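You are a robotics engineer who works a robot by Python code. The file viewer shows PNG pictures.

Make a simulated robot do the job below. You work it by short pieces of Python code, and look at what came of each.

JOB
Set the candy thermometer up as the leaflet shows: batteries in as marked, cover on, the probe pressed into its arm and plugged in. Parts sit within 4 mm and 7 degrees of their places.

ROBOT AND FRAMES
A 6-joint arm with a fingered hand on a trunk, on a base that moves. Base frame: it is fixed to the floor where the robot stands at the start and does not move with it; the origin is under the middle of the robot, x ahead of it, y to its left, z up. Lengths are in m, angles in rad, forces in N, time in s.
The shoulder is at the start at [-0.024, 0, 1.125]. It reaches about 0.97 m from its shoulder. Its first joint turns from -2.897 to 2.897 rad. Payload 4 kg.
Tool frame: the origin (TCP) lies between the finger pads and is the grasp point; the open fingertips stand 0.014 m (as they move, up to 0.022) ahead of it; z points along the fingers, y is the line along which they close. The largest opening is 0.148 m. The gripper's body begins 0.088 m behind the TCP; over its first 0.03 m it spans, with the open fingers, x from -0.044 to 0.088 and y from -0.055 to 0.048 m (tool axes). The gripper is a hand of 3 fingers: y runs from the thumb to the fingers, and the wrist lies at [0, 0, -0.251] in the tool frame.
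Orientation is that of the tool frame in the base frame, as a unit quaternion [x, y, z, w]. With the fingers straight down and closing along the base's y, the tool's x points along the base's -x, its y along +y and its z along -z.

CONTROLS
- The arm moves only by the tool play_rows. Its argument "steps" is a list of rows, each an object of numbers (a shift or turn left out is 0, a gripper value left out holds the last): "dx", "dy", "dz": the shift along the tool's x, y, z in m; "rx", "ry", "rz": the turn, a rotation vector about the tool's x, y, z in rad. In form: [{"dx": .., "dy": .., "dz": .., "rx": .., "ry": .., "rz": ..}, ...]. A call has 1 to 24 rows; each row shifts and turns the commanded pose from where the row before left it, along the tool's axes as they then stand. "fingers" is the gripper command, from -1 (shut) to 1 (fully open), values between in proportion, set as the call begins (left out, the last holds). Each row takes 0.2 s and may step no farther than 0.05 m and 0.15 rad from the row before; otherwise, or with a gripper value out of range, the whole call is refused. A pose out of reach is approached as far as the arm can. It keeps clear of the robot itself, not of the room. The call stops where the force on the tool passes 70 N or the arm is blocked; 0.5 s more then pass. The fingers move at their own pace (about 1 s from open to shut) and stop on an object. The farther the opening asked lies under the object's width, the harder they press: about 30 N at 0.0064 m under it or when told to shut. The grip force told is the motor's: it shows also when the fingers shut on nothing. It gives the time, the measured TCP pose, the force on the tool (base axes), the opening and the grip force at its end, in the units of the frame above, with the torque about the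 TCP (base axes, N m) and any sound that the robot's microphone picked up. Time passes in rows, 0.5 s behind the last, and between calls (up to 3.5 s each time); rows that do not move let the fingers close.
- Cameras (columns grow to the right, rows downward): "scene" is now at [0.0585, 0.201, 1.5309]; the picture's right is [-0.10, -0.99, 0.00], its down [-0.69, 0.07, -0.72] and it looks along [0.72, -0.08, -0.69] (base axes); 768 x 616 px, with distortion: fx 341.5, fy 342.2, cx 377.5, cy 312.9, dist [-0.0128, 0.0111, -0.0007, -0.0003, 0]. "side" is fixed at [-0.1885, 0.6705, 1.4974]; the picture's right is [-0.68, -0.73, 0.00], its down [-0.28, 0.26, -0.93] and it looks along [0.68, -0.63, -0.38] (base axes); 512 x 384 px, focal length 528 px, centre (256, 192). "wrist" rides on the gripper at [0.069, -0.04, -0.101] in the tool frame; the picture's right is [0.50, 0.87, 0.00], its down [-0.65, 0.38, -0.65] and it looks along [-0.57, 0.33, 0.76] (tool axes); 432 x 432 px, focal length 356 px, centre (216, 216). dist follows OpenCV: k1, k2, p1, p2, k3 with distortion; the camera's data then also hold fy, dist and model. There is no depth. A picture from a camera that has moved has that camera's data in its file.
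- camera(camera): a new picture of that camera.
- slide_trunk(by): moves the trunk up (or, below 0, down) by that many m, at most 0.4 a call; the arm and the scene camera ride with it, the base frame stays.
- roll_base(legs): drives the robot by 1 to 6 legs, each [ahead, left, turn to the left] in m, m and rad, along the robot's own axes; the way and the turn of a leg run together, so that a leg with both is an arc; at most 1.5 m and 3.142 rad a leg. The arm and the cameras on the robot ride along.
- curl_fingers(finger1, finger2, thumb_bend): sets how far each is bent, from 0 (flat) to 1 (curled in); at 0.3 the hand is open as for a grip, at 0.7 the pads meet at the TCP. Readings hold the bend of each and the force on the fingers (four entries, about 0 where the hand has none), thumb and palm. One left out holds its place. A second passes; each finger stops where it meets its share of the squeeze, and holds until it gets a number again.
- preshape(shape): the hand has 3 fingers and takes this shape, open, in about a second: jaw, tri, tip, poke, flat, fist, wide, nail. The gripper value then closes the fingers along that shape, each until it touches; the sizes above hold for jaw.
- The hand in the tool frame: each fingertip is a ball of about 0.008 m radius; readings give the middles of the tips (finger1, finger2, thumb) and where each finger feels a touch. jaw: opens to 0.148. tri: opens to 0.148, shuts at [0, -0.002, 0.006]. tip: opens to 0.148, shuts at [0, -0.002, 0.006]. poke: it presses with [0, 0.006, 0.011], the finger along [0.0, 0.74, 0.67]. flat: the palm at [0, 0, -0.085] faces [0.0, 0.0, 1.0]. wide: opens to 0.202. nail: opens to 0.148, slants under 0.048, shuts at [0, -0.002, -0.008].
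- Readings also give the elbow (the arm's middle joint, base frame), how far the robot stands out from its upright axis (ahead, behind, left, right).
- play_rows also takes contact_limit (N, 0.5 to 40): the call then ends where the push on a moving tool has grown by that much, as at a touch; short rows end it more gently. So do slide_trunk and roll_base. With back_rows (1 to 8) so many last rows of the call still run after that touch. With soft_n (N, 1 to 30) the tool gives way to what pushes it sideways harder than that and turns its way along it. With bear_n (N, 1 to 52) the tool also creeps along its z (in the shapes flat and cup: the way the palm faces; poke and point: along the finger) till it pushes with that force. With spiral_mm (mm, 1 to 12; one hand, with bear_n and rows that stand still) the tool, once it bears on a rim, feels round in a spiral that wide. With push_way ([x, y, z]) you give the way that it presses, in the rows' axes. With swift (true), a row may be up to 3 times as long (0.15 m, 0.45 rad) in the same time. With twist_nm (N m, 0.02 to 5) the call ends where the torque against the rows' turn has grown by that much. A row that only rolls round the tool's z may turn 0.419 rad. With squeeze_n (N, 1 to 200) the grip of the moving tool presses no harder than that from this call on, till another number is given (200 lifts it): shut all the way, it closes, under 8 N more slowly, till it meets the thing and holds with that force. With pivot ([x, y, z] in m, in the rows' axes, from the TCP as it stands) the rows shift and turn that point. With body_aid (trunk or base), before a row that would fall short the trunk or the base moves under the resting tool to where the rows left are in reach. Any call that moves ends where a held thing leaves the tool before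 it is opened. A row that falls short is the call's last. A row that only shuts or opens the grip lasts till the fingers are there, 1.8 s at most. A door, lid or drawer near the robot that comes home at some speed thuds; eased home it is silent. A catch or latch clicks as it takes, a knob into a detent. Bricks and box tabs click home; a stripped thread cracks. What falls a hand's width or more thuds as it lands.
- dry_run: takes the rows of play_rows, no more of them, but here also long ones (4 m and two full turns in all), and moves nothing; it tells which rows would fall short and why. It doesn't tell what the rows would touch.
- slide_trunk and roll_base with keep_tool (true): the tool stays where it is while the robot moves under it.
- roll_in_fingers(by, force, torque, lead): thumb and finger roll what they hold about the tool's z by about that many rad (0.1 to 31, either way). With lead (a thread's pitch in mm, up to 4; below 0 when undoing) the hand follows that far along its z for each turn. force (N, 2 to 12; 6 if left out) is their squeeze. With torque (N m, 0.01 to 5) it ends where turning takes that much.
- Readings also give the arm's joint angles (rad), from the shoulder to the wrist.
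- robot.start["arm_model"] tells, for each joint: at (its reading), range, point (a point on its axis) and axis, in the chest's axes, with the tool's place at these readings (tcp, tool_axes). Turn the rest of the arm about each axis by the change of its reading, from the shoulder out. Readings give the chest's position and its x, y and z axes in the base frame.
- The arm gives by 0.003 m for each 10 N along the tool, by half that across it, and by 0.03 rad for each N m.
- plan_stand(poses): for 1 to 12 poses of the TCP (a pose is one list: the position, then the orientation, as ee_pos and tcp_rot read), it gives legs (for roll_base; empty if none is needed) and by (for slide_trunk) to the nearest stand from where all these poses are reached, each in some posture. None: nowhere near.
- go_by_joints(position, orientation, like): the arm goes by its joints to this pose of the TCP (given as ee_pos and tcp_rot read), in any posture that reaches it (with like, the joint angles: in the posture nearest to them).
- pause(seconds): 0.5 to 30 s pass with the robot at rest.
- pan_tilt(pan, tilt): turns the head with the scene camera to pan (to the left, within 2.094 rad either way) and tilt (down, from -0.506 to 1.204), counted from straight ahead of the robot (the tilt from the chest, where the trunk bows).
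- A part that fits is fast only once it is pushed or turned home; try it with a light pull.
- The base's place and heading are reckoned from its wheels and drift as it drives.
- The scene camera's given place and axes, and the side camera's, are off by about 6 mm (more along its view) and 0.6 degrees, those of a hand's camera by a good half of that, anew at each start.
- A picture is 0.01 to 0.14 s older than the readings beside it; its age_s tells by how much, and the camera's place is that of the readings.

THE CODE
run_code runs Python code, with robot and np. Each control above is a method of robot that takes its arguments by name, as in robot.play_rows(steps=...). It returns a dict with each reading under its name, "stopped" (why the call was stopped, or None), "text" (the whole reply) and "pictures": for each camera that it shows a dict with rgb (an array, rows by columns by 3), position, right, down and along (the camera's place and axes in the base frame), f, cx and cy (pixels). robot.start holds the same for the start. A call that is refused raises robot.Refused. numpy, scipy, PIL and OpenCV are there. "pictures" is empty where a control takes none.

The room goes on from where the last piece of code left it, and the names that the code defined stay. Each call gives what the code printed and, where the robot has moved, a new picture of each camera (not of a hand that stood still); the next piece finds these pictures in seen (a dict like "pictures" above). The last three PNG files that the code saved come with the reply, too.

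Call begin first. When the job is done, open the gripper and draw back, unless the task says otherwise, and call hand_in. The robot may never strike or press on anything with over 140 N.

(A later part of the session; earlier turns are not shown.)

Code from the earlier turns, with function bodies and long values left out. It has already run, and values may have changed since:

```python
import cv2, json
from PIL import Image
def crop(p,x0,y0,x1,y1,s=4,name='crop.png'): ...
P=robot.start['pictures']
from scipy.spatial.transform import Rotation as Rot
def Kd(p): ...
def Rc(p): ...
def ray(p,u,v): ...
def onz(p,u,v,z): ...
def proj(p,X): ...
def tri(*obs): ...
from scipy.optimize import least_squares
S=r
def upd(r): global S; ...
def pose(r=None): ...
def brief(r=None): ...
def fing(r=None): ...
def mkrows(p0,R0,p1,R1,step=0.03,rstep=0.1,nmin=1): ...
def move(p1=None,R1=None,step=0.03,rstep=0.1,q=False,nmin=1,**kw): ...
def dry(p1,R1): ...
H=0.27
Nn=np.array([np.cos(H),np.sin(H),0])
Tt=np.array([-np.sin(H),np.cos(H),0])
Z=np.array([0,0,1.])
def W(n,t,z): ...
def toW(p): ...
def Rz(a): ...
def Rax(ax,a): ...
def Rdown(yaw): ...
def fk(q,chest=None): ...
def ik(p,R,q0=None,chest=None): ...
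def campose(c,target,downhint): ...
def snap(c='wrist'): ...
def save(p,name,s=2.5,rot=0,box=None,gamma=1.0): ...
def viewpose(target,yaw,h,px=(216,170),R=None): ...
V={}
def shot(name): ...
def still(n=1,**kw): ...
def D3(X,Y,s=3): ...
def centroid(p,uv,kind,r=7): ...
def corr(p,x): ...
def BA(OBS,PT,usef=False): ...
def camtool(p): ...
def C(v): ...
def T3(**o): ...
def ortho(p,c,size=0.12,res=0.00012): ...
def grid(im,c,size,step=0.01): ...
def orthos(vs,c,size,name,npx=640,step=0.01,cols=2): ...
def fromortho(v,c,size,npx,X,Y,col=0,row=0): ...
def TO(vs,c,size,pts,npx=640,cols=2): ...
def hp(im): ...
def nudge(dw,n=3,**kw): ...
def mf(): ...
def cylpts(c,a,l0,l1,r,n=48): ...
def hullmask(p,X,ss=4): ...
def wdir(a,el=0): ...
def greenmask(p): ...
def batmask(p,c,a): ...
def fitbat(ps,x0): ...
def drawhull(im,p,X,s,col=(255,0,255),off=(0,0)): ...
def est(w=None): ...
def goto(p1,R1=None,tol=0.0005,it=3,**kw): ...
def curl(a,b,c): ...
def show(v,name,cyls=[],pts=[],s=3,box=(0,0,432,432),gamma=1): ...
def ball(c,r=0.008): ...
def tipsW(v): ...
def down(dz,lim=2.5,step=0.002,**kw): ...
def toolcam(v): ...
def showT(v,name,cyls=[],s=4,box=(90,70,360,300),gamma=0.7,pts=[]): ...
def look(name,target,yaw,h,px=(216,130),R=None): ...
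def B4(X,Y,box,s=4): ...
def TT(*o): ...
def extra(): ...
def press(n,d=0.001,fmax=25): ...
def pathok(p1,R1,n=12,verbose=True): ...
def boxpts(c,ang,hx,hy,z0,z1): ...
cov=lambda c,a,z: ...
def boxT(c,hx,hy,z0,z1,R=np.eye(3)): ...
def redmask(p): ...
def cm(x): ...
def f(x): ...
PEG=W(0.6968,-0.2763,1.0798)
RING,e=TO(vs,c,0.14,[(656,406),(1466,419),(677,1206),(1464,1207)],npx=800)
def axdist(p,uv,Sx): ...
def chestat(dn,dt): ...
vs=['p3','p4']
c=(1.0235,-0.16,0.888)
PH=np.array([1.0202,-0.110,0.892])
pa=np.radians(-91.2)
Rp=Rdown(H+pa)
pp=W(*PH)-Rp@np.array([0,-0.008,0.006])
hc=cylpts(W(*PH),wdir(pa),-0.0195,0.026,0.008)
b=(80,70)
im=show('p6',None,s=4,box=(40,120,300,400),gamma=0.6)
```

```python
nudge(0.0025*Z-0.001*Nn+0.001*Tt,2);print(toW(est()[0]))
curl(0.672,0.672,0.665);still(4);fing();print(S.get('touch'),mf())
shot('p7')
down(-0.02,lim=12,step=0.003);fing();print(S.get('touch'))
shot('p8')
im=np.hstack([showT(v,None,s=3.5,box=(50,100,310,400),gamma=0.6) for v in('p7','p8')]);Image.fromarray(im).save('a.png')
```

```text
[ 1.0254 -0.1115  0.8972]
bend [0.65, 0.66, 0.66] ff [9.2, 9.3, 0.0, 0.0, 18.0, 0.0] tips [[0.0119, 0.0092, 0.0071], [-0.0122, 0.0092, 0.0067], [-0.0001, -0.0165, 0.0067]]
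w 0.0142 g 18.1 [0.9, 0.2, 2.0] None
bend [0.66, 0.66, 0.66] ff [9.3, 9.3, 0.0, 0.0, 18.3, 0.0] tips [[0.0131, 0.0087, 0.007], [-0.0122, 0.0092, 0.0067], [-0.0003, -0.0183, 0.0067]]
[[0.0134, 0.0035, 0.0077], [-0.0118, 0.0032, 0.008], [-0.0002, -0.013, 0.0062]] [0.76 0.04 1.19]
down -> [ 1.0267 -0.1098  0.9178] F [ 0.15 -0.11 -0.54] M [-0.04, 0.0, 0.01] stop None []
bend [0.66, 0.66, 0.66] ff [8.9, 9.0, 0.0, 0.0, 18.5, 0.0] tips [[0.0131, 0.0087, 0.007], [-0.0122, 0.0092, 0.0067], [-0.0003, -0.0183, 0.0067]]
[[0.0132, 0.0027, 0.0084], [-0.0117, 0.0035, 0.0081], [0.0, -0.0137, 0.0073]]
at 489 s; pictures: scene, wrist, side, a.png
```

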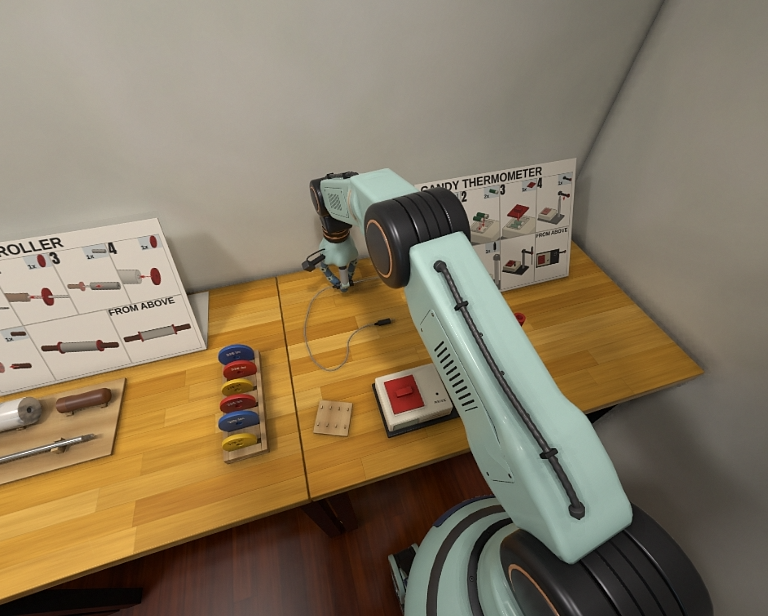

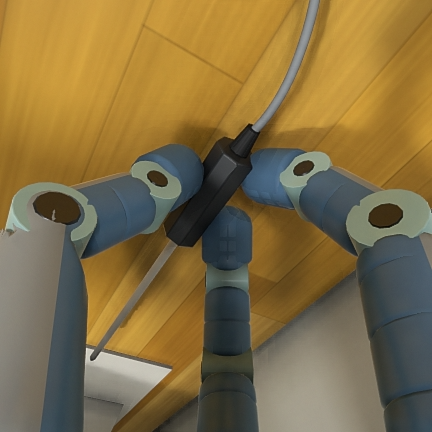

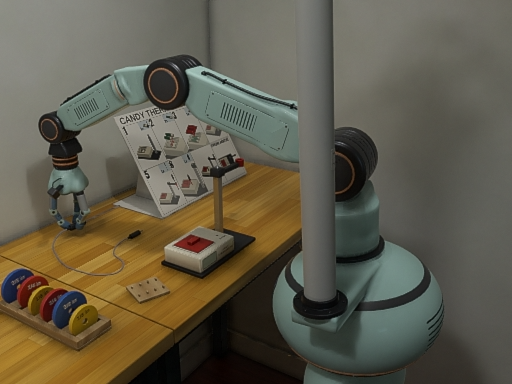

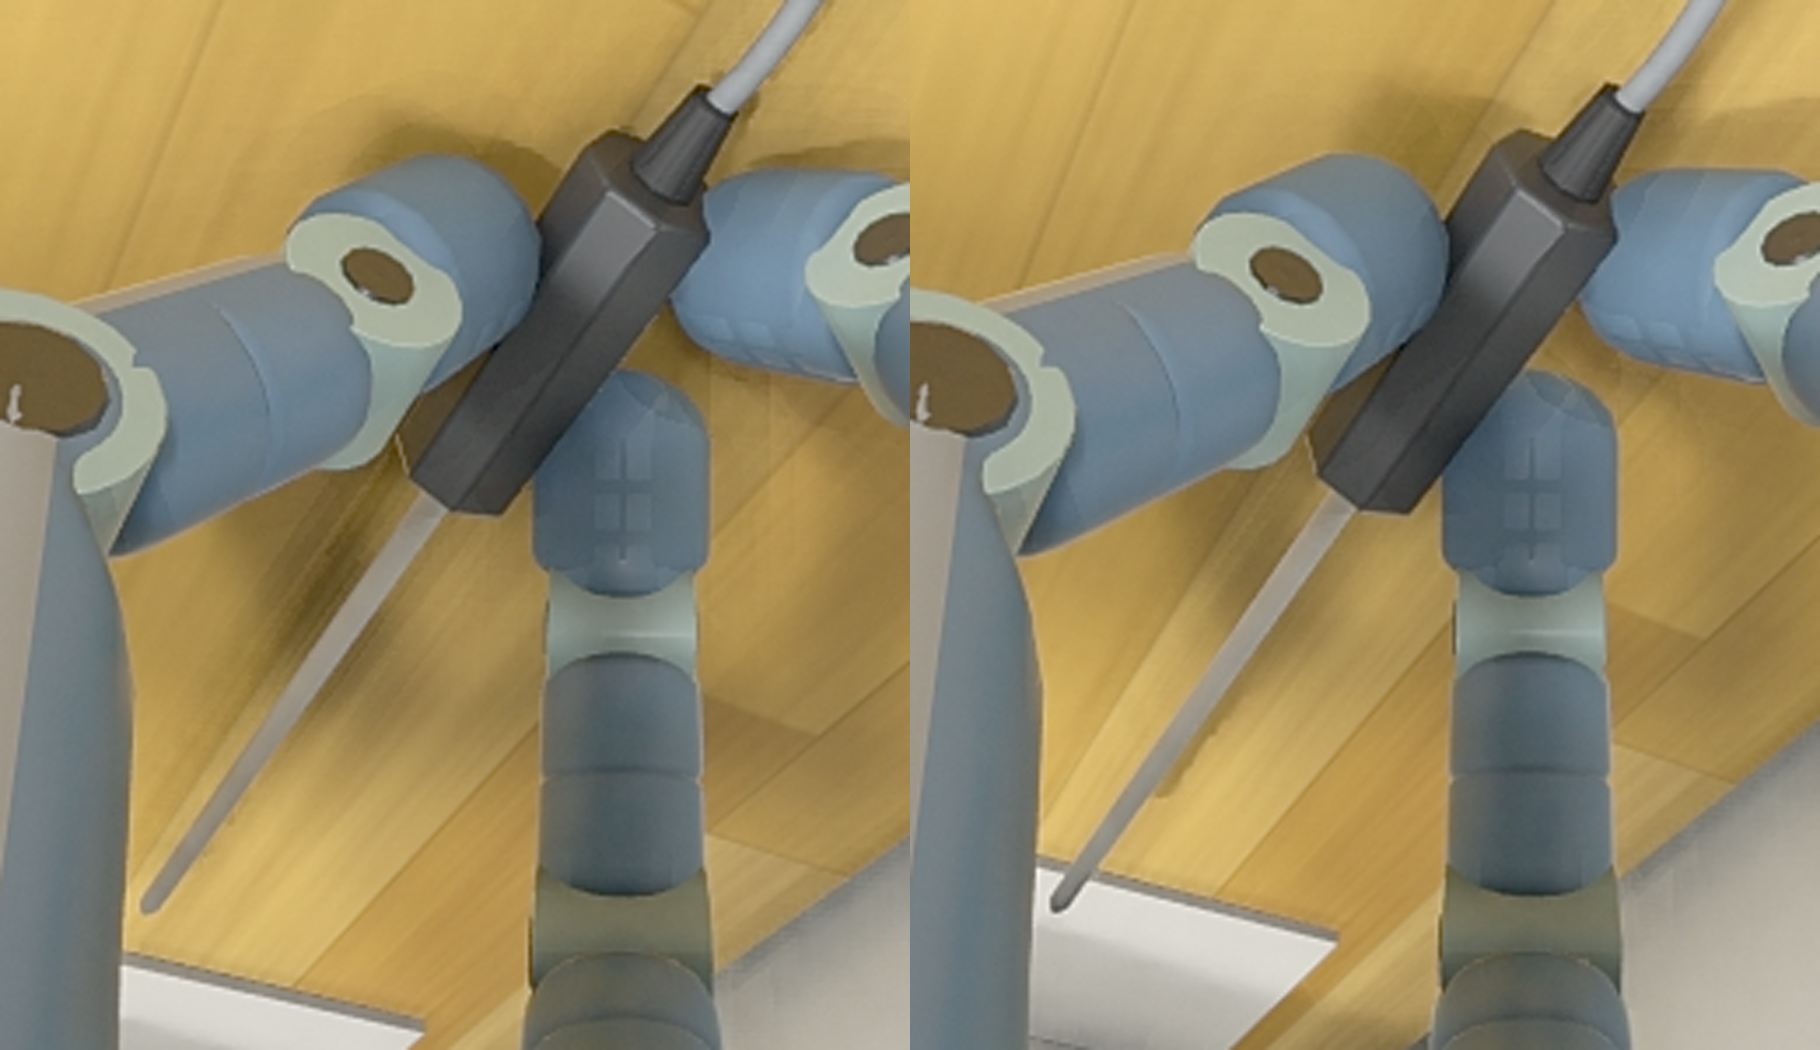

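```python
move(W(0.98,-0.09,1.02),step=0.012,q=True)
if not S['stopped']: move(W(0.99,-0.09,1.10),step=0.012,q=True)
brief()
upd(robot.roll_base(legs=[[-0.12,0.0,0]]));brief()
upd(robot.roll_base(legs=[[-0.07,0.0,0]],keep_tool=True));brief();print(toW([*S['robot x, y, heading'][:2],0]),toW(S['chest position']),toW(pose()[0]))
def Rhor(a):
    d=wdir(a);return np.array([Z,np.cross(d,Z),d]).T
for a in(-20,0,20,40):
    print(a);pathok(W(0.84,-0.16,1.16),Rhor(np.radians(a)))
upd(robot.pan_tilt(pan=-0.45,tilt=0.72))
```

```text
t 493.3 p [0.9784 0.1771 1.1005] z [ 0.004  0.005 -1.   ] y [0.97  0.243 0.005] F [0.2, -0.7, -1.2] M [-0.03, 0.01, 0.03] w 0.0144 g 18.0 stop None q [-0.175, 0.752, 0.0, 0.983, -0.01, 1.332, 0.197]
    touch: [[0.0124, 0.0036, 0.0079], [-0.0118, 0.003, 0.0089], [0.0003, -0.0135, 0.0075]] | joints allow a turn about the tool's z of: [2.793, -3.142]
t 495.2 p [0.86   0.1433 1.1007] z [ 0.004  0.005 -1.   ] y [0.97  0.243 0.005] F [-0.7, -0.3, 0.5] M [0.01, -0.04, -0.02] w 0.0144 g 18.0 stop None q [-0.175, 0.754, 0.0, 0.983, -0.01, 1.33, 0.197]
    touch: [[0.0119, 0.0029, 0.0079], [-0.0124, 0.0026, 0.0086], [0.0004, -0.0131, 0.0069]]
t 497.0 p [0.8605 0.1435 1.1006] z [ 0.005  0.004 -1.   ] y [0.969 0.246 0.006] F [0.0, 0.3, -0.4] M [0.01, 0.01, 0.0] w 0.0143 g 17.9 stop None q [-0.161, 1.028, 0.0, 0.447, -0.009, 1.592, 0.182]
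    touch: [[0.0121, 0.0029, 0.0081], [-0.0123, 0.0031, 0.0086], [0.0003, -0.0125, 0.007]] | cut short: leg 1
[ 0.1869 -0.1985  0.    ] [ 0.1504 -0.1989  1.1688] [ 0.8676 -0.0912  1.1006]
-20
path worst 0.1076 q [ 0.08  0.45  0.    2.13  2.86  1.02 -1.42]
0
path worst 0.0415 q [ 0.05  0.49  0.    2.13  2.86  1.12 -1.45]
20
path worst 0.0 q [ 0.11  0.53  0.    2.09  2.64  1.17 -1.35]
40
path worst 0.0 q [ 0.25  0.62  0.    1.89  2.12  1.27 -1.09]
at 498 s; pictures: scene, wrist, side
```

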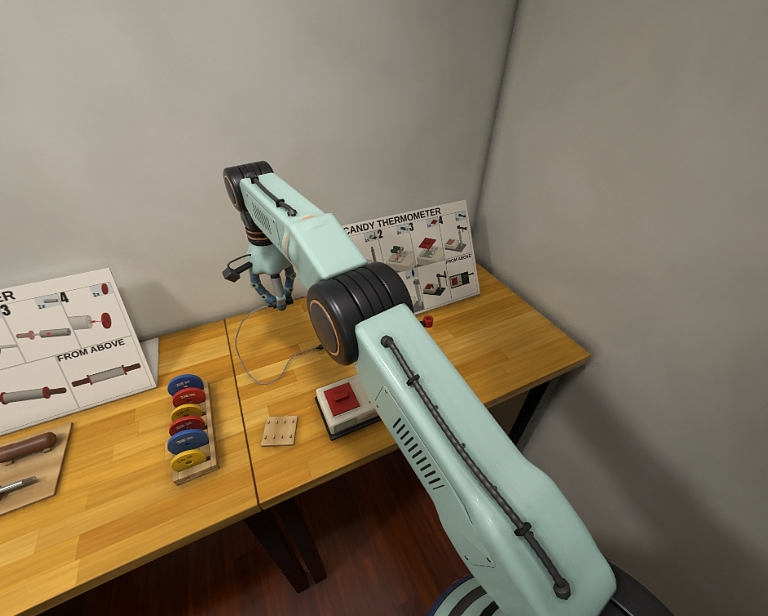

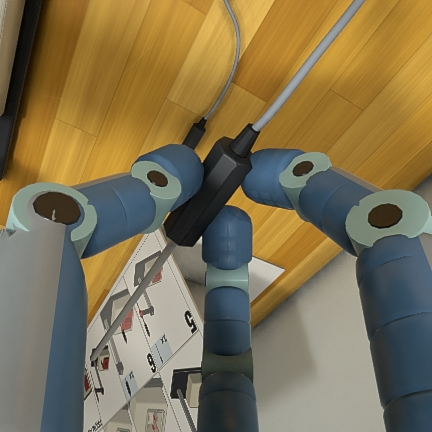

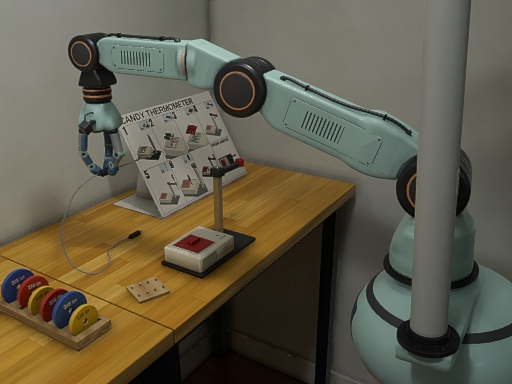

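```python
def simpath(wps,n=12):
    p0,R0=pose();q=np.array(S['joint angles'])
    for p1,R1 in wps:
        rv=Rot.from_matrix(R0.T@R1).as_rotvec();worst=0;mq=0;mn=9
        for s in np.linspace(0,1,n+1)[1:]:
            q1,e=ik(p0+(p1-p0)*s,R0@Rot.from_rotvec(rv*s).as_matrix(),q);worst=max(worst,e);mq=max(mq,abs(q1-q).max());q=q1;mn=min(mn,abs(q[5]))
        pts=fk(q)[2]
        print('worst',round(worst,4),'maxdq',round(mq,2),'min|q6|',round(mn,2),'q',q.round(2),'elbow',toW(pts[3]).round(2),'wrist',toW(pts[5]).round(2));p0,R0=p1,R1
for a in(15,30):
    print(a);Ri=Rhor(np.radians(a))
    simpath([(W(0.80,-0.14,1.16),pose()[1]),(W(0.78,-0.20,1.21),Ri),(W(0.69,-0.375,1.235),Ri),(W(0.69,-0.375,1.085),Ri)])
```

```text
15
worst 0.0 maxdq 0.1 min|q6| 1.42 q [-0.1   0.65  0.    1.   -0.01  1.42  0.12] elbow [ 0.45 -0.17  1.42] wrist [ 0.8  -0.14  1.41]
worst 0.0 maxdq 0.33 min|q6| 0.65 q [ 0.18  0.31  0.    2.29  2.65  1.16 -1.34] elbow [ 0.35 -0.23  1.5 ] wrist [ 0.54 -0.26  1.21]
worst 0.0 maxdq 0.05 min|q6| 1.17 q [ 0.74  0.26  0.    2.29  2.09  1.33 -1.08] elbow [ 0.3  -0.29  1.51] wrist [ 0.45 -0.44  1.23]
worst 0.0 maxdq 0.04 min|q6| 1.34 q [ 0.72  0.67  0.    2.28  2.16  1.54 -1.43] elbow [ 0.4  -0.37  1.42] wrist [ 0.45 -0.44  1.08]
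30
worst 0.0 maxdq 0.1 min|q6| 1.42 q [-0.1   0.65  0.    1.   -0.01  1.42  0.12] elbow [ 0.45 -0.17  1.42] wrist [ 0.8  -0.14  1.41]
worst 0.0 maxdq 0.24 min|q6| 0.85 q [ 0.32  0.38  0.    2.16  2.23  1.24 -1.14] elbow [ 0.37 -0.25  1.49] wrist [ 0.56 -0.33  1.21]
worst 0.0 maxdq 0.04 min|q6| 1.26 q [ 0.81  0.37  0.    2.09  1.8   1.47 -0.95] elbow [ 0.32 -0.32  1.49] wrist [ 0.47 -0.5   1.23]
worst 0.0 maxdq 0.03 min|q6| 1.48 q [ 0.79  0.73  0.    2.09  1.83  1.55 -1.29] elbow [ 0.39 -0.4   1.41] wrist [ 0.47 -0.5   1.08]
at 498 s; pictures: none, as the robot has not moved
```

```python
Ri=Rhor(np.radians(20))
move(W(0.80,-0.14,1.16),step=0.012,q=True)
if not S['stopped']: move(W(0.78,-0.20,1.21),Ri,step=0.012,rstep=0.05)
still(3);fing();shot('p9');sc9=snap('scene');sd9=snap('side')
showT('p9','a.png',s=3.5,box=(50,100,310,400),gamma=0.6);
crop(sd9,40,40,300,300,4,'b.png')
```

```text
t 508.7 p [0.8046 0.0158 1.2102] z [ 0.816  0.578 -0.   ] y [ 0.578 -0.816  0.001] F [0.1, 0.1, 0.1] M [0.01, -0.02, 0.0] w 0.013 g 17.3 stop None q [0.234, 0.325, 0.0, 2.257, 2.503, 1.175, -1.272]
    touch: [[0.0105, 0.0033, 0.0083], [-0.0125, 0.0028, 0.008], [0.0002, -0.0136, 0.0077]] | joints allow a turn about the tool's z of: [4.189, -1.745]
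bend [0.67, 0.66, 0.66] ff [8.5, 8.6, 0.1, 0.1, 16.7, 0.0] tips [[0.0108, 0.0079, 0.0068], [-0.0119, 0.0078, 0.008], [-0.0003, -0.0183, 0.0067]]
at 509 s; pictures: scene, wrist, side, a.png, b.png
```

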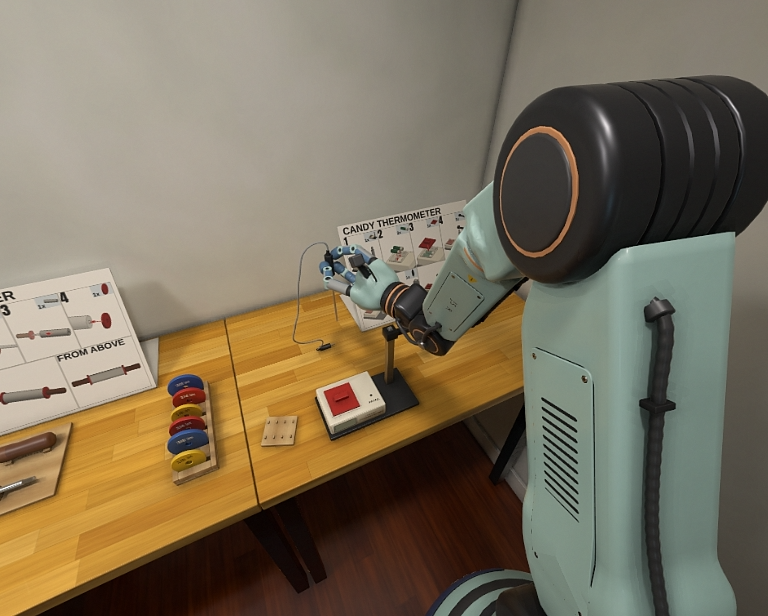

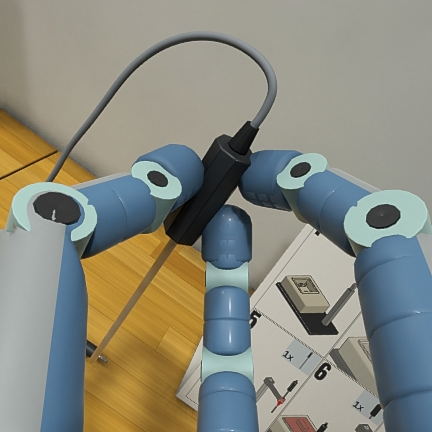

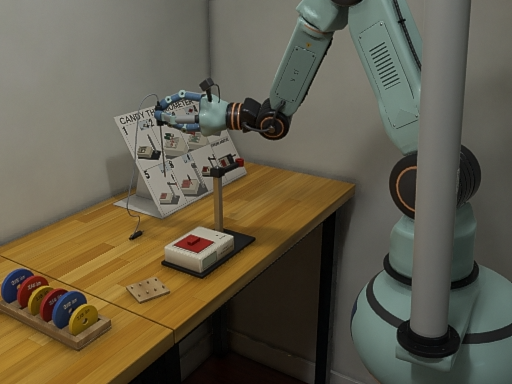

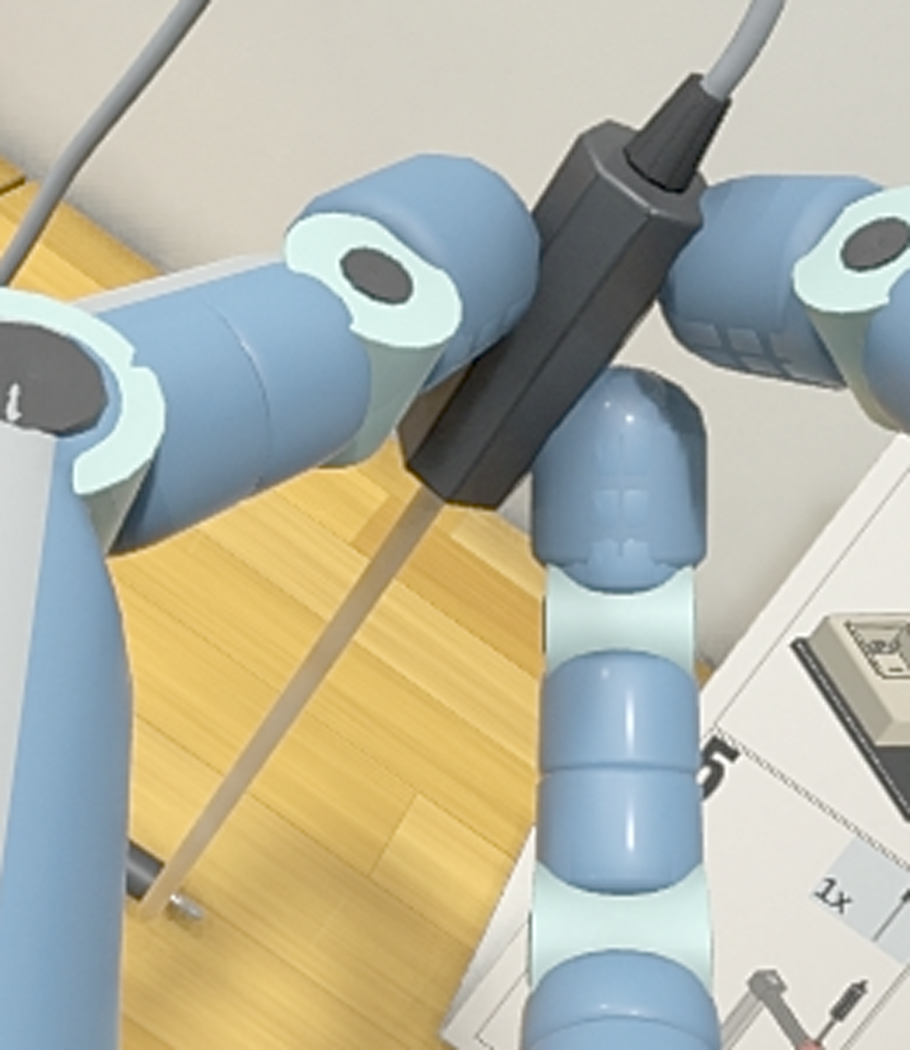

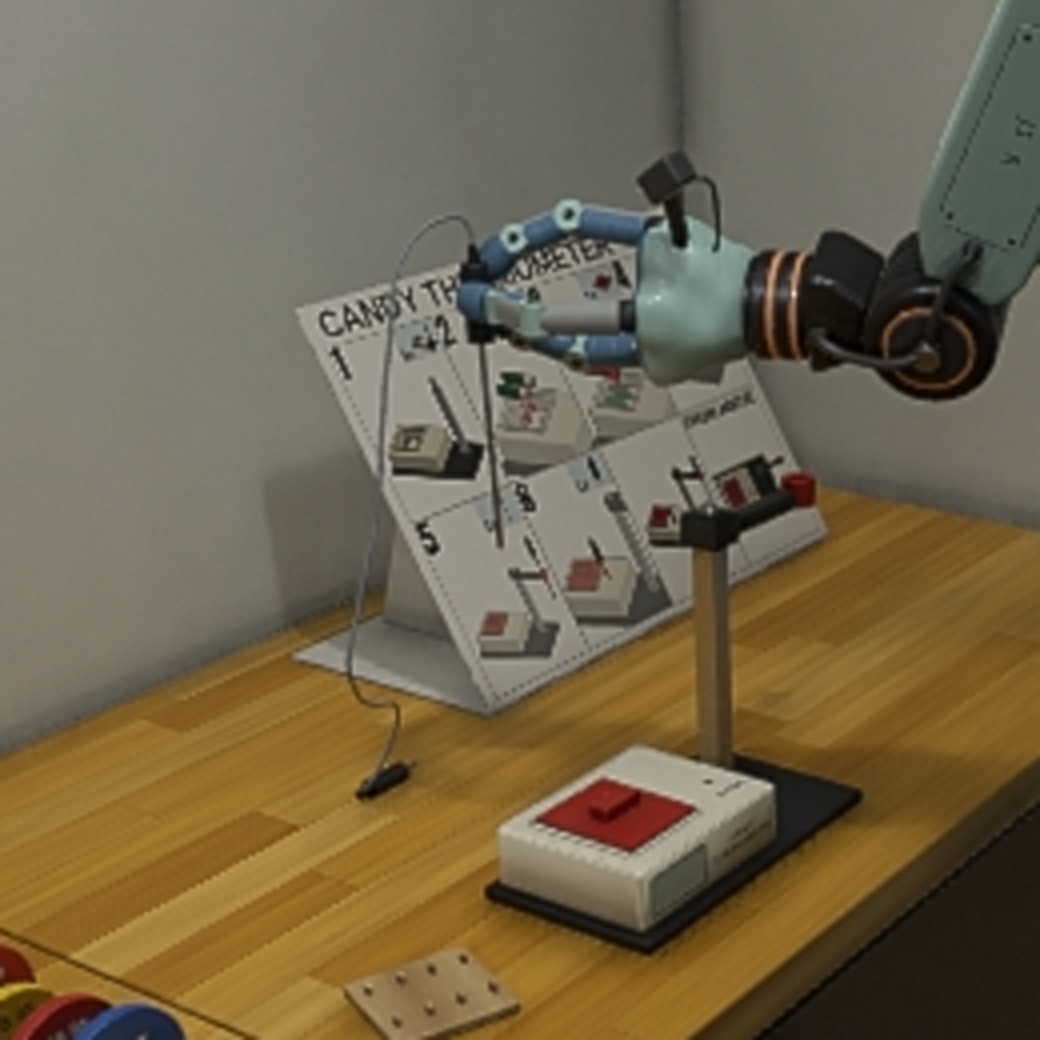

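```python
tc=toolcam('p9');b=(50,100)
uv_tip=B4(148,918,b,3.5);uv_rel=B4(713,88,b,3.5);uv_rear=B4(659,167,b,3.5)
def f(x):
    rear=x[:3];a=np.array([-1,x[3],x[4]]);a/=np.linalg.norm(a)
    g=rear+a*(rear[0]/-a[0])
    return np.r_[proj(tc,rear+0.170*a)[0]-uv_tip,proj(tc,rear)[0]-uv_rear,proj(tc,rear-0.010*a)[0]-uv_rel,(g[1]+0.0053)/0.0005,(g[2]-0.0075)/0.001]
s=least_squares(f,[0.02,-0.005,0.007,0,0],x_scale=0.001);print(s.x,s.fun.round(1))
prear=s.x[:3];pax=np.array([-1,s.x[3],s.x[4]]);pax/=np.linalg.norm(pax);ptip=prear+0.17*pax;print(ptip)
pp,RR=est()
for nm,cam in(('side',sd9),('scene',sc9)):
    print(nm,proj(cam,[pp+RR@prear,pp+RR@ptip,W(*RING),PEG]))
crop(sd9,145,95,255,185,10,'b.png');crop(sc9,300,240,410,345,10,'c.png')
```

```text
[ 0.0184 -0.0053  0.0078  0.0048 -0.0276] [-0.  -0.  -0.1  0.  -0.1 -0.1  0.3 -0.2]
[-0.1515 -0.0045  0.0032]
side [[164.9483 104.5972]
 [171.7629 175.519 ]
 [243.3437 157.9558]
 [220.8901 163.8191]]
scene [[329.3977 252.4566]
 [338.1668 318.9829]
 [426.7528 316.4357]
 [388.1576 324.8274]]
at 510 s; pictures: b.png, c.png
```

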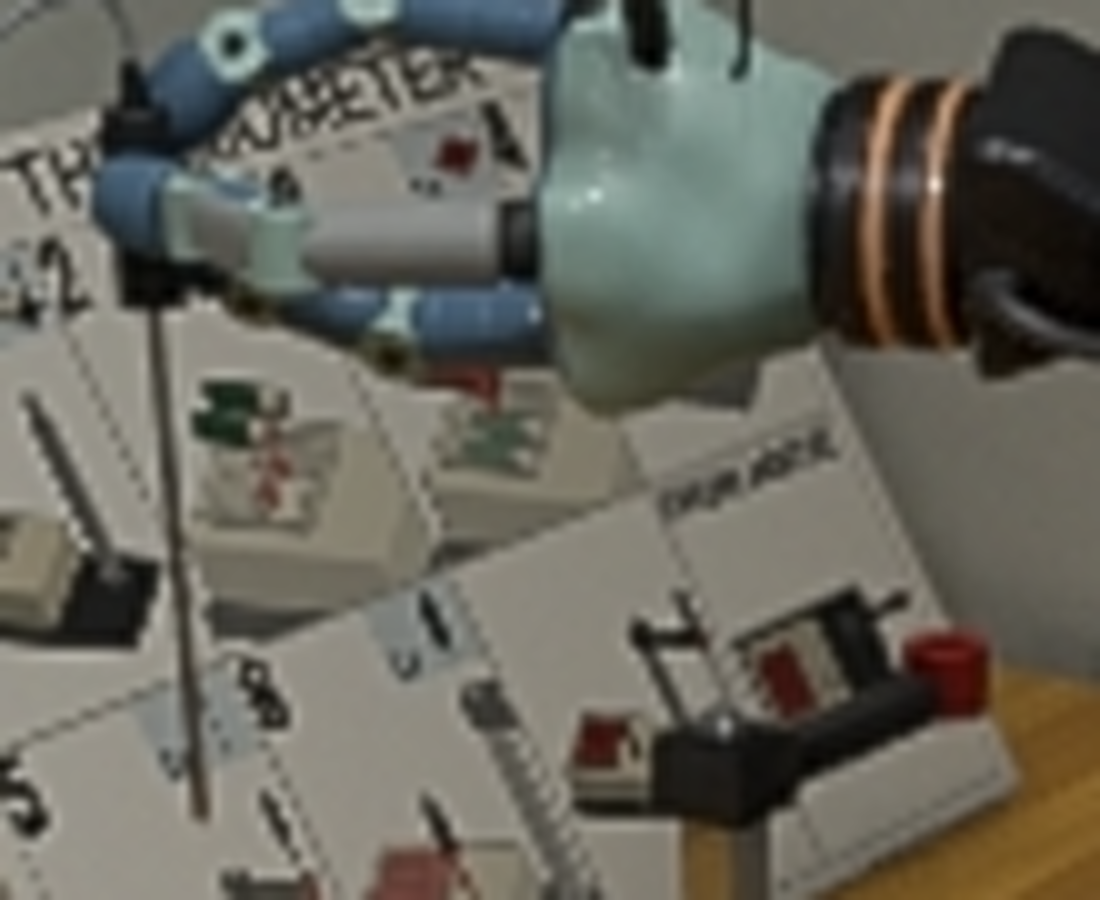

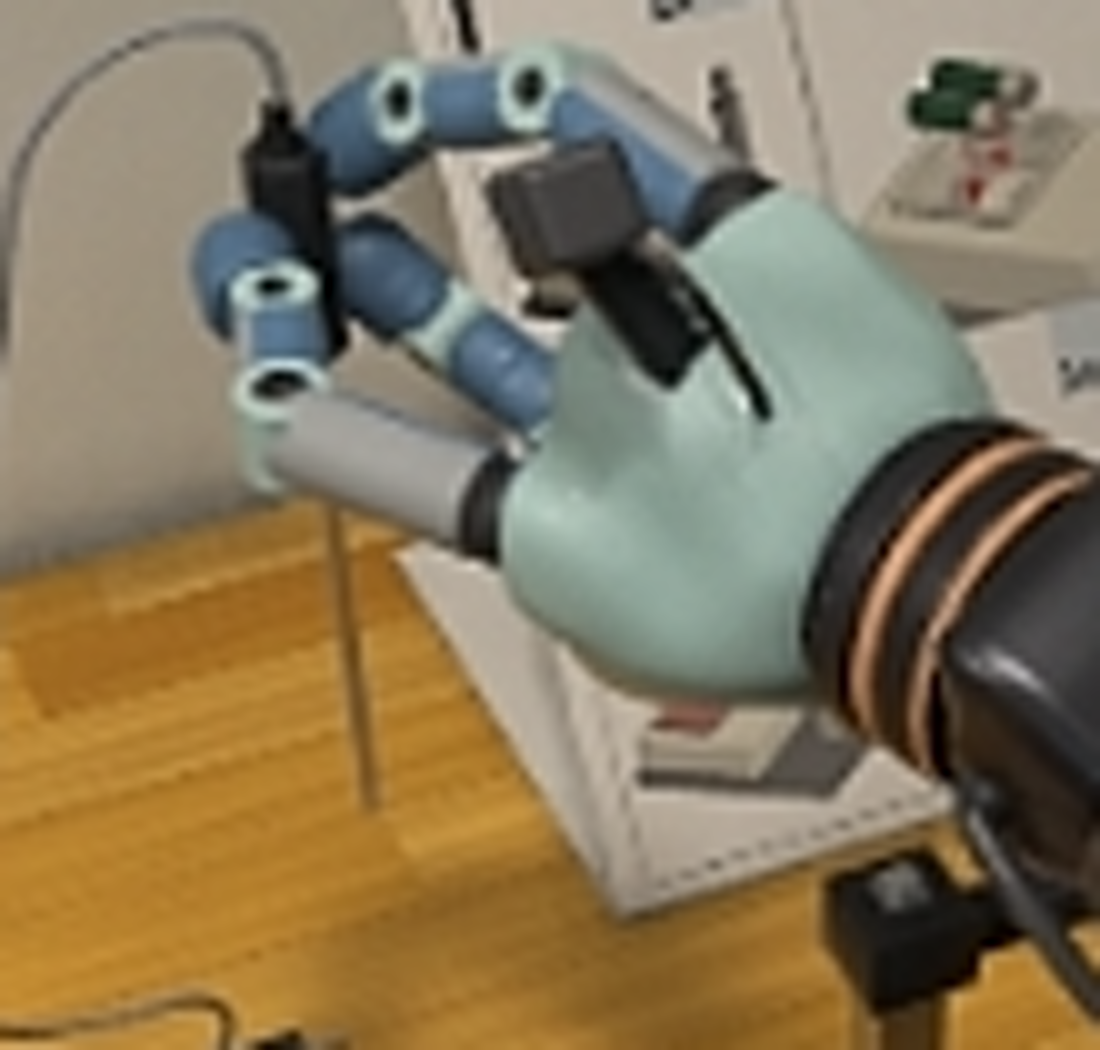

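```python
# turn the hand so that the rod is plumb
v=Ri@pax;ax=np.cross(v,-Z);Rj=Rax(ax,np.arcsin(np.linalg.norm(ax)))@Ri;print(Rj@pax)
def tipto(tp,**kw): goto(np.array(tp)-Rj@ptip,Rj,**kw)
move(W(0.77,-0.26,1.243),Rj,step=0.01,q=True)
if not S['stopped']: tipto(W(*RING)+0.022*Z-0.016*Rj[:,1],step=0.008,it=2)
still(2);shot('p10');sc10=snap('scene');sd10=snap('side');print(mf(),S['moment'])
show('p10','a.png',pts=[W(*RING)],s=8,box=(60,290,190,410),gamma=0.7);
crop(sd10,100,50,300,260,5,'b.png')
```

```text
[-0.  0. -1.]
at [ 0.6836 -0.3651  1.24  ] err mm [0.8 0.6 0.9] rot 0.0012 F [0.0, 0.2, -0.6]
[-0.24 -0.11 -0.48] [-0.04, -0.01, -0.05]
at 517 s; pictures: scene, wrist, side, a.png, b.png
```

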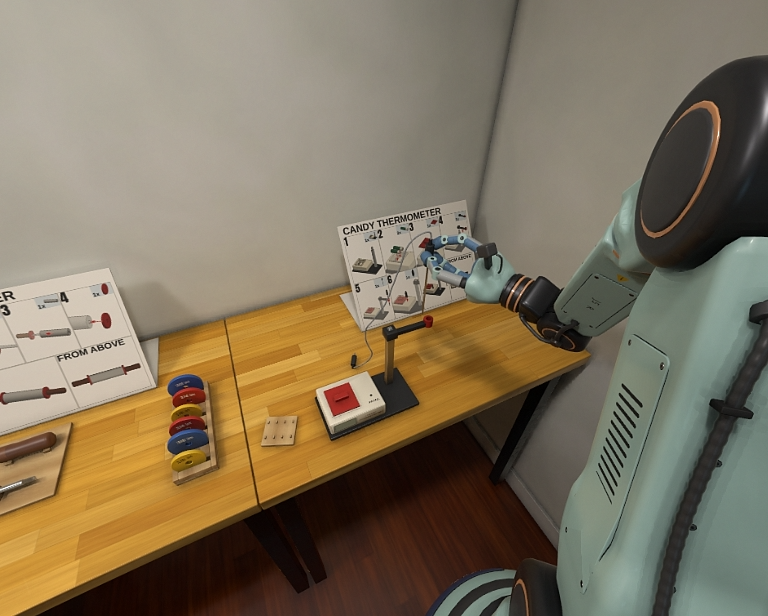

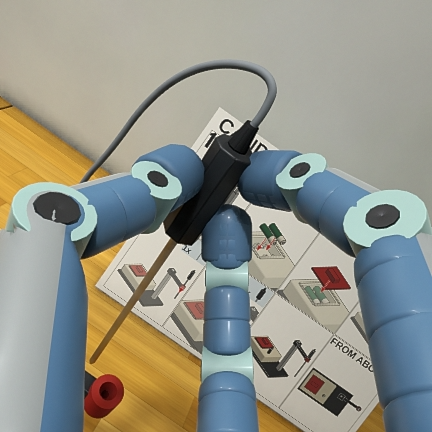

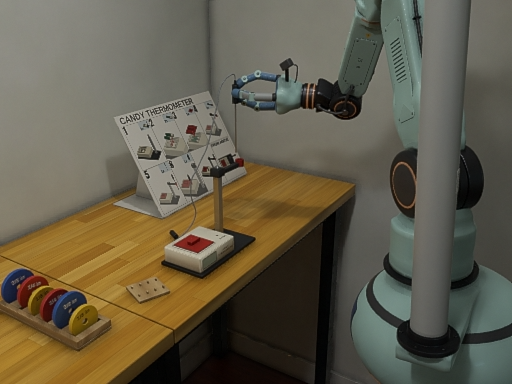

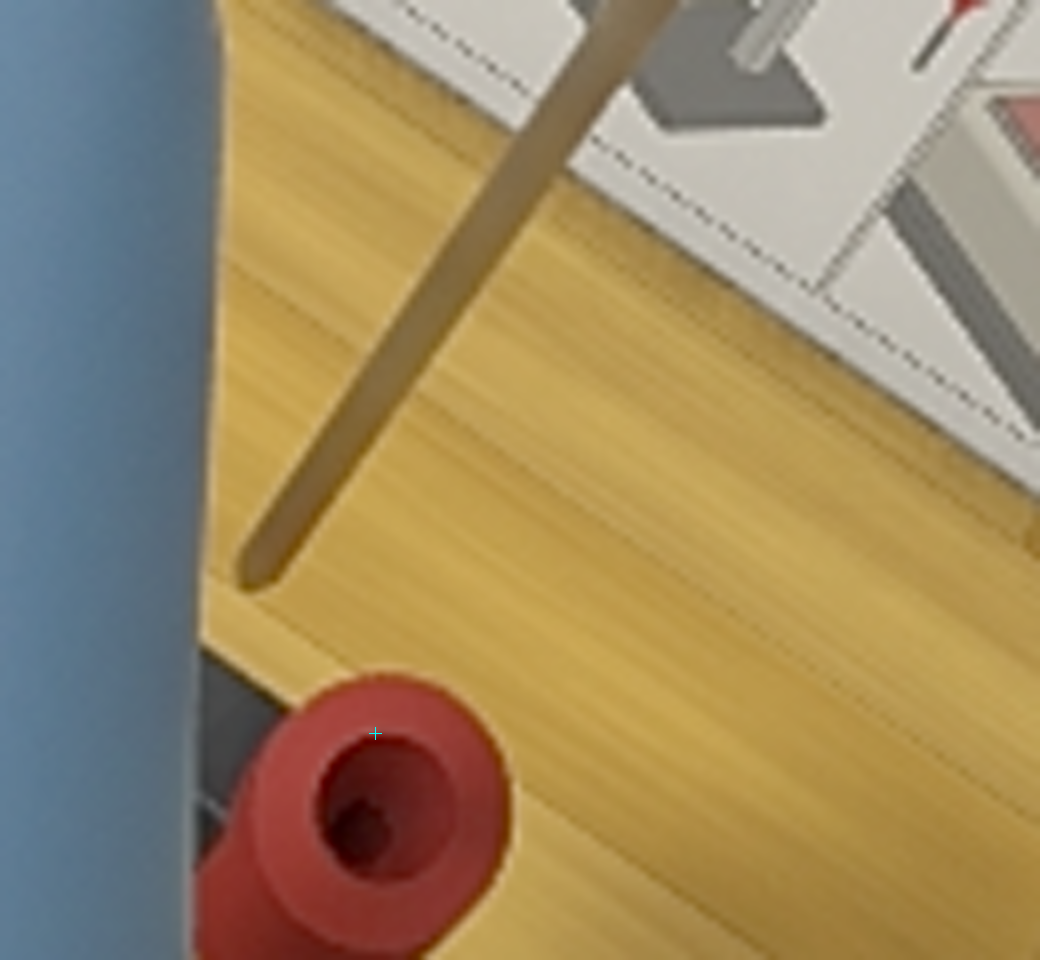

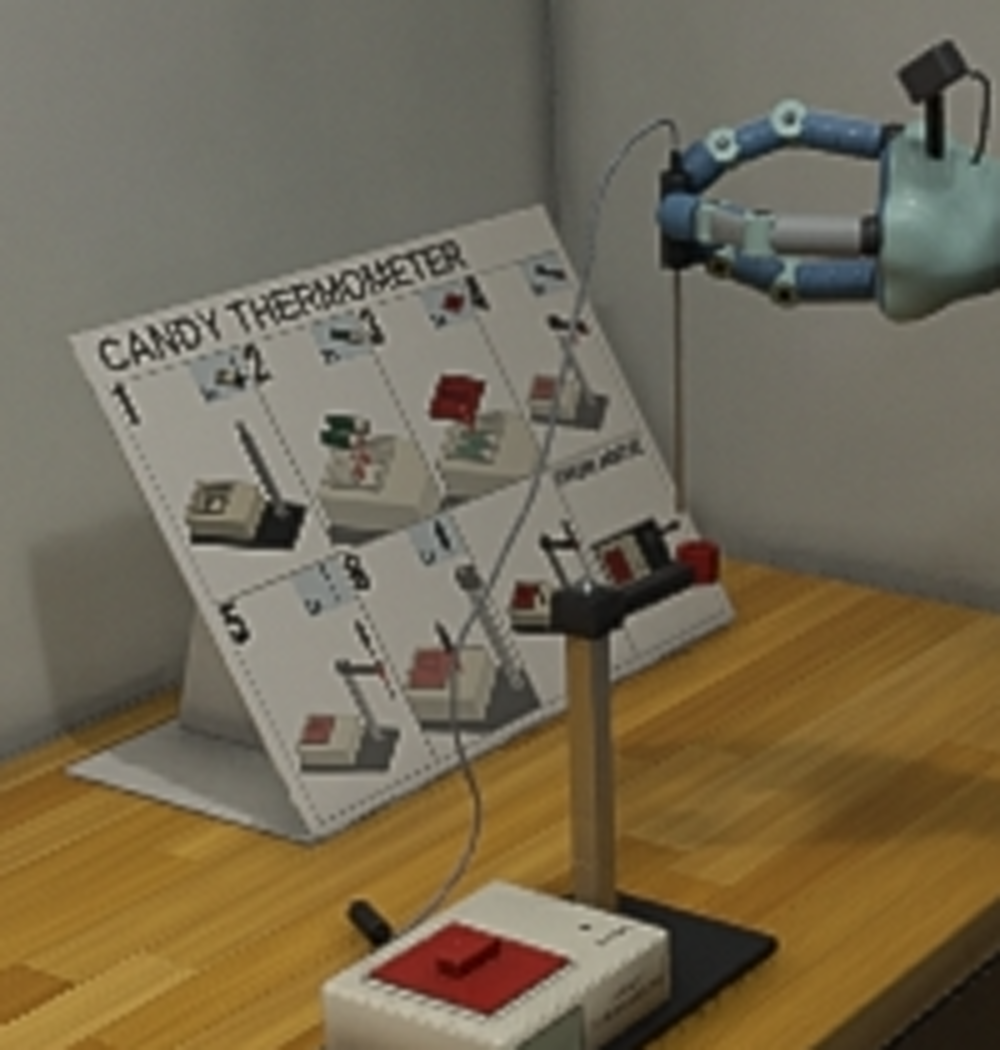

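```python
RG=onz(C('p10'),*B4(387,808,(60,290),8),1.0674);print(toW(RG),RING)
tipto(RG+0.016*Z,step=0.004,it=1)
tipto(RG+0.005*Z,step=0.003,it=2)
still(2);shot('p11');sc11=snap('scene');sd11=snap('side')
show('p11','a.png',pts=[RG],s=8,box=(60,290,190,410),gamma=0.7);
a=cv2.resize(sd11['rgb'][130:175,220:260],None,fx=16,fy=16,interpolation=cv2.INTER_CUBIC);b_=cv2.resize(sc11['rgb'][290:335,405:450],None,fx=16,fy=16,interpolation=cv2.INTER_CUBIC)
Image.fromarray(np.hstack([a,b_])).save('b.png')
```

```text
[ 0.6905 -0.3763  1.0674] [ 0.695  -0.3722  1.0674]
at [ 0.6839 -0.3841  1.2365] err mm [ 1.5  0.4 -1.7] rot 0.0028 F [0.4, 0.7, -0.4]
at [ 0.6848 -0.384   1.2248] err mm [ 0.6  0.3 -1. ] rot 0.0131 F [-0.8, 0.1, -0.4]
at 524 s; pictures: scene, wrist, side, a.png, b.png
```

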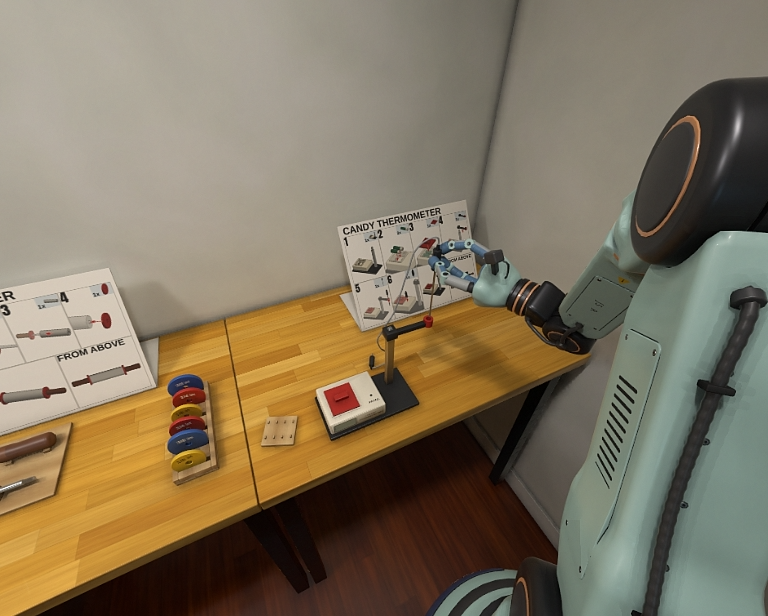

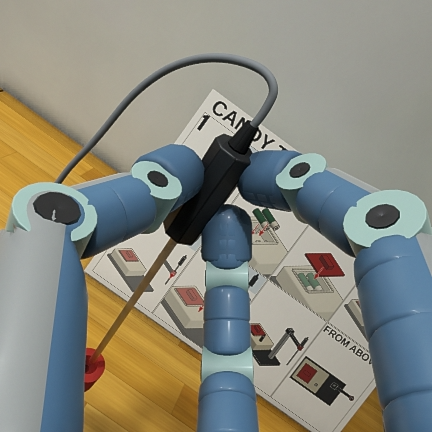

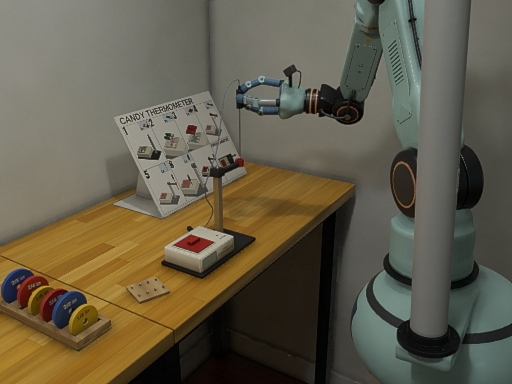

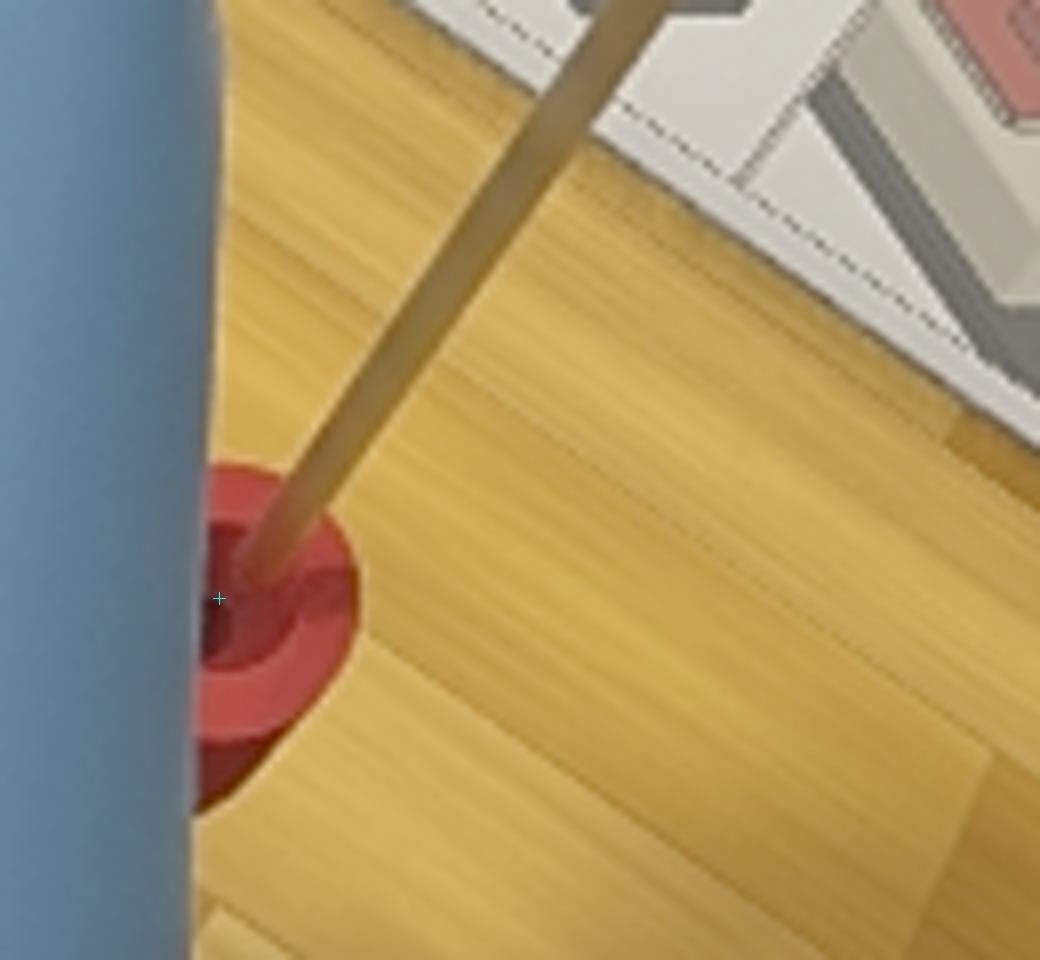

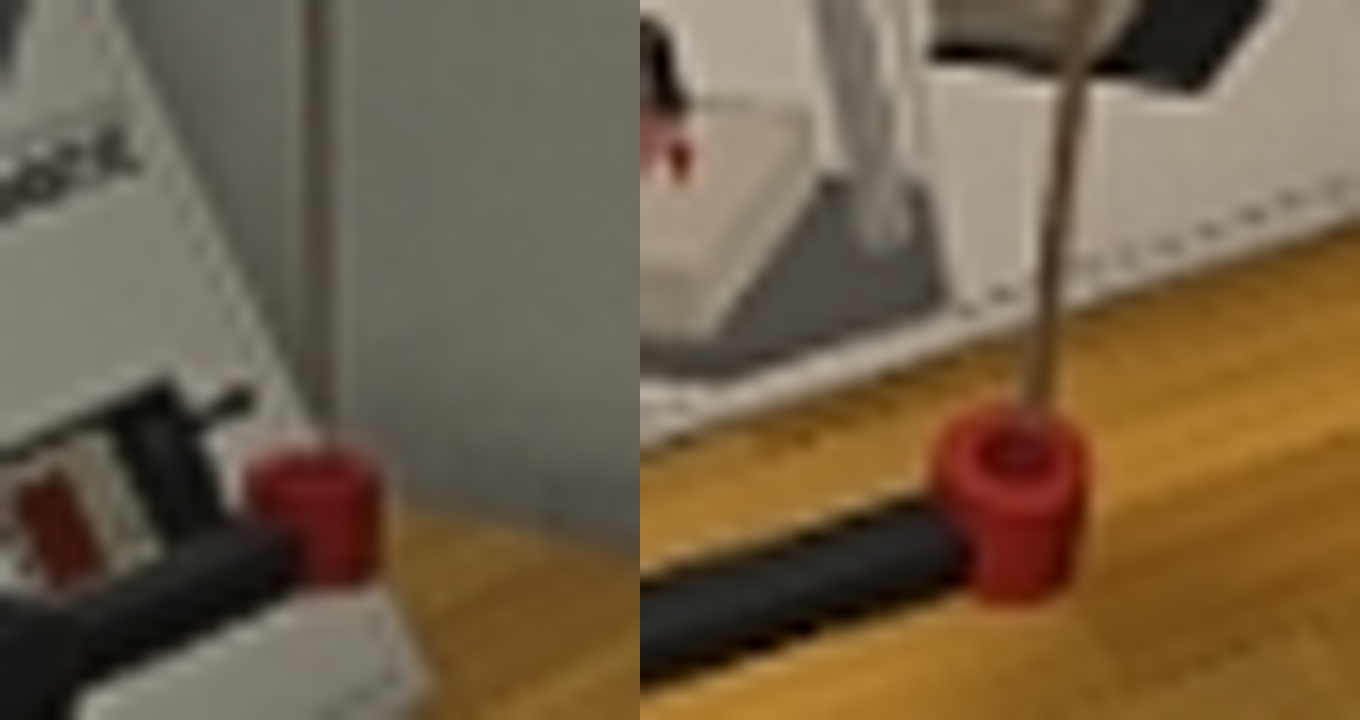

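```python
nudge(0.0016*Tt+0.0005*Nn,1)
def ringviews(name):
    sc_=snap('scene');sd_=snap('side')
    a=cv2.resize(sd_['rgb'][105:215,210:270],None,fx=9,fy=9,interpolation=cv2.INTER_CUBIC);b_=cv2.resize(sc_['rgb'][255:365,395:465],None,fx=9,fy=9,interpolation=cv2.INTER_CUBIC)
    Image.fromarray(np.hstack([a,b_])).save(name)
if not down(0.012,step=0.001,lim=2): down(0.02,step=0.001,lim=2)
shot('p12');show('p12','a.png',s=4,box=(60,110,290,410),gamma=0.7);ringviews('b.png')
```

```text
down -> [ 0.6852 -0.3819  1.2114] F [-0.13 -0.29 -0.33] M [0.0, 0.03, 0.01] stop None []
down -> [ 0.6866 -0.3813  1.191 ] F [ 0.25 -0.01 -0.24] M [-0.02, -0.01, 0.03] stop None []
at 537 s; pictures: scene, wrist, side, a.png, b.png
```

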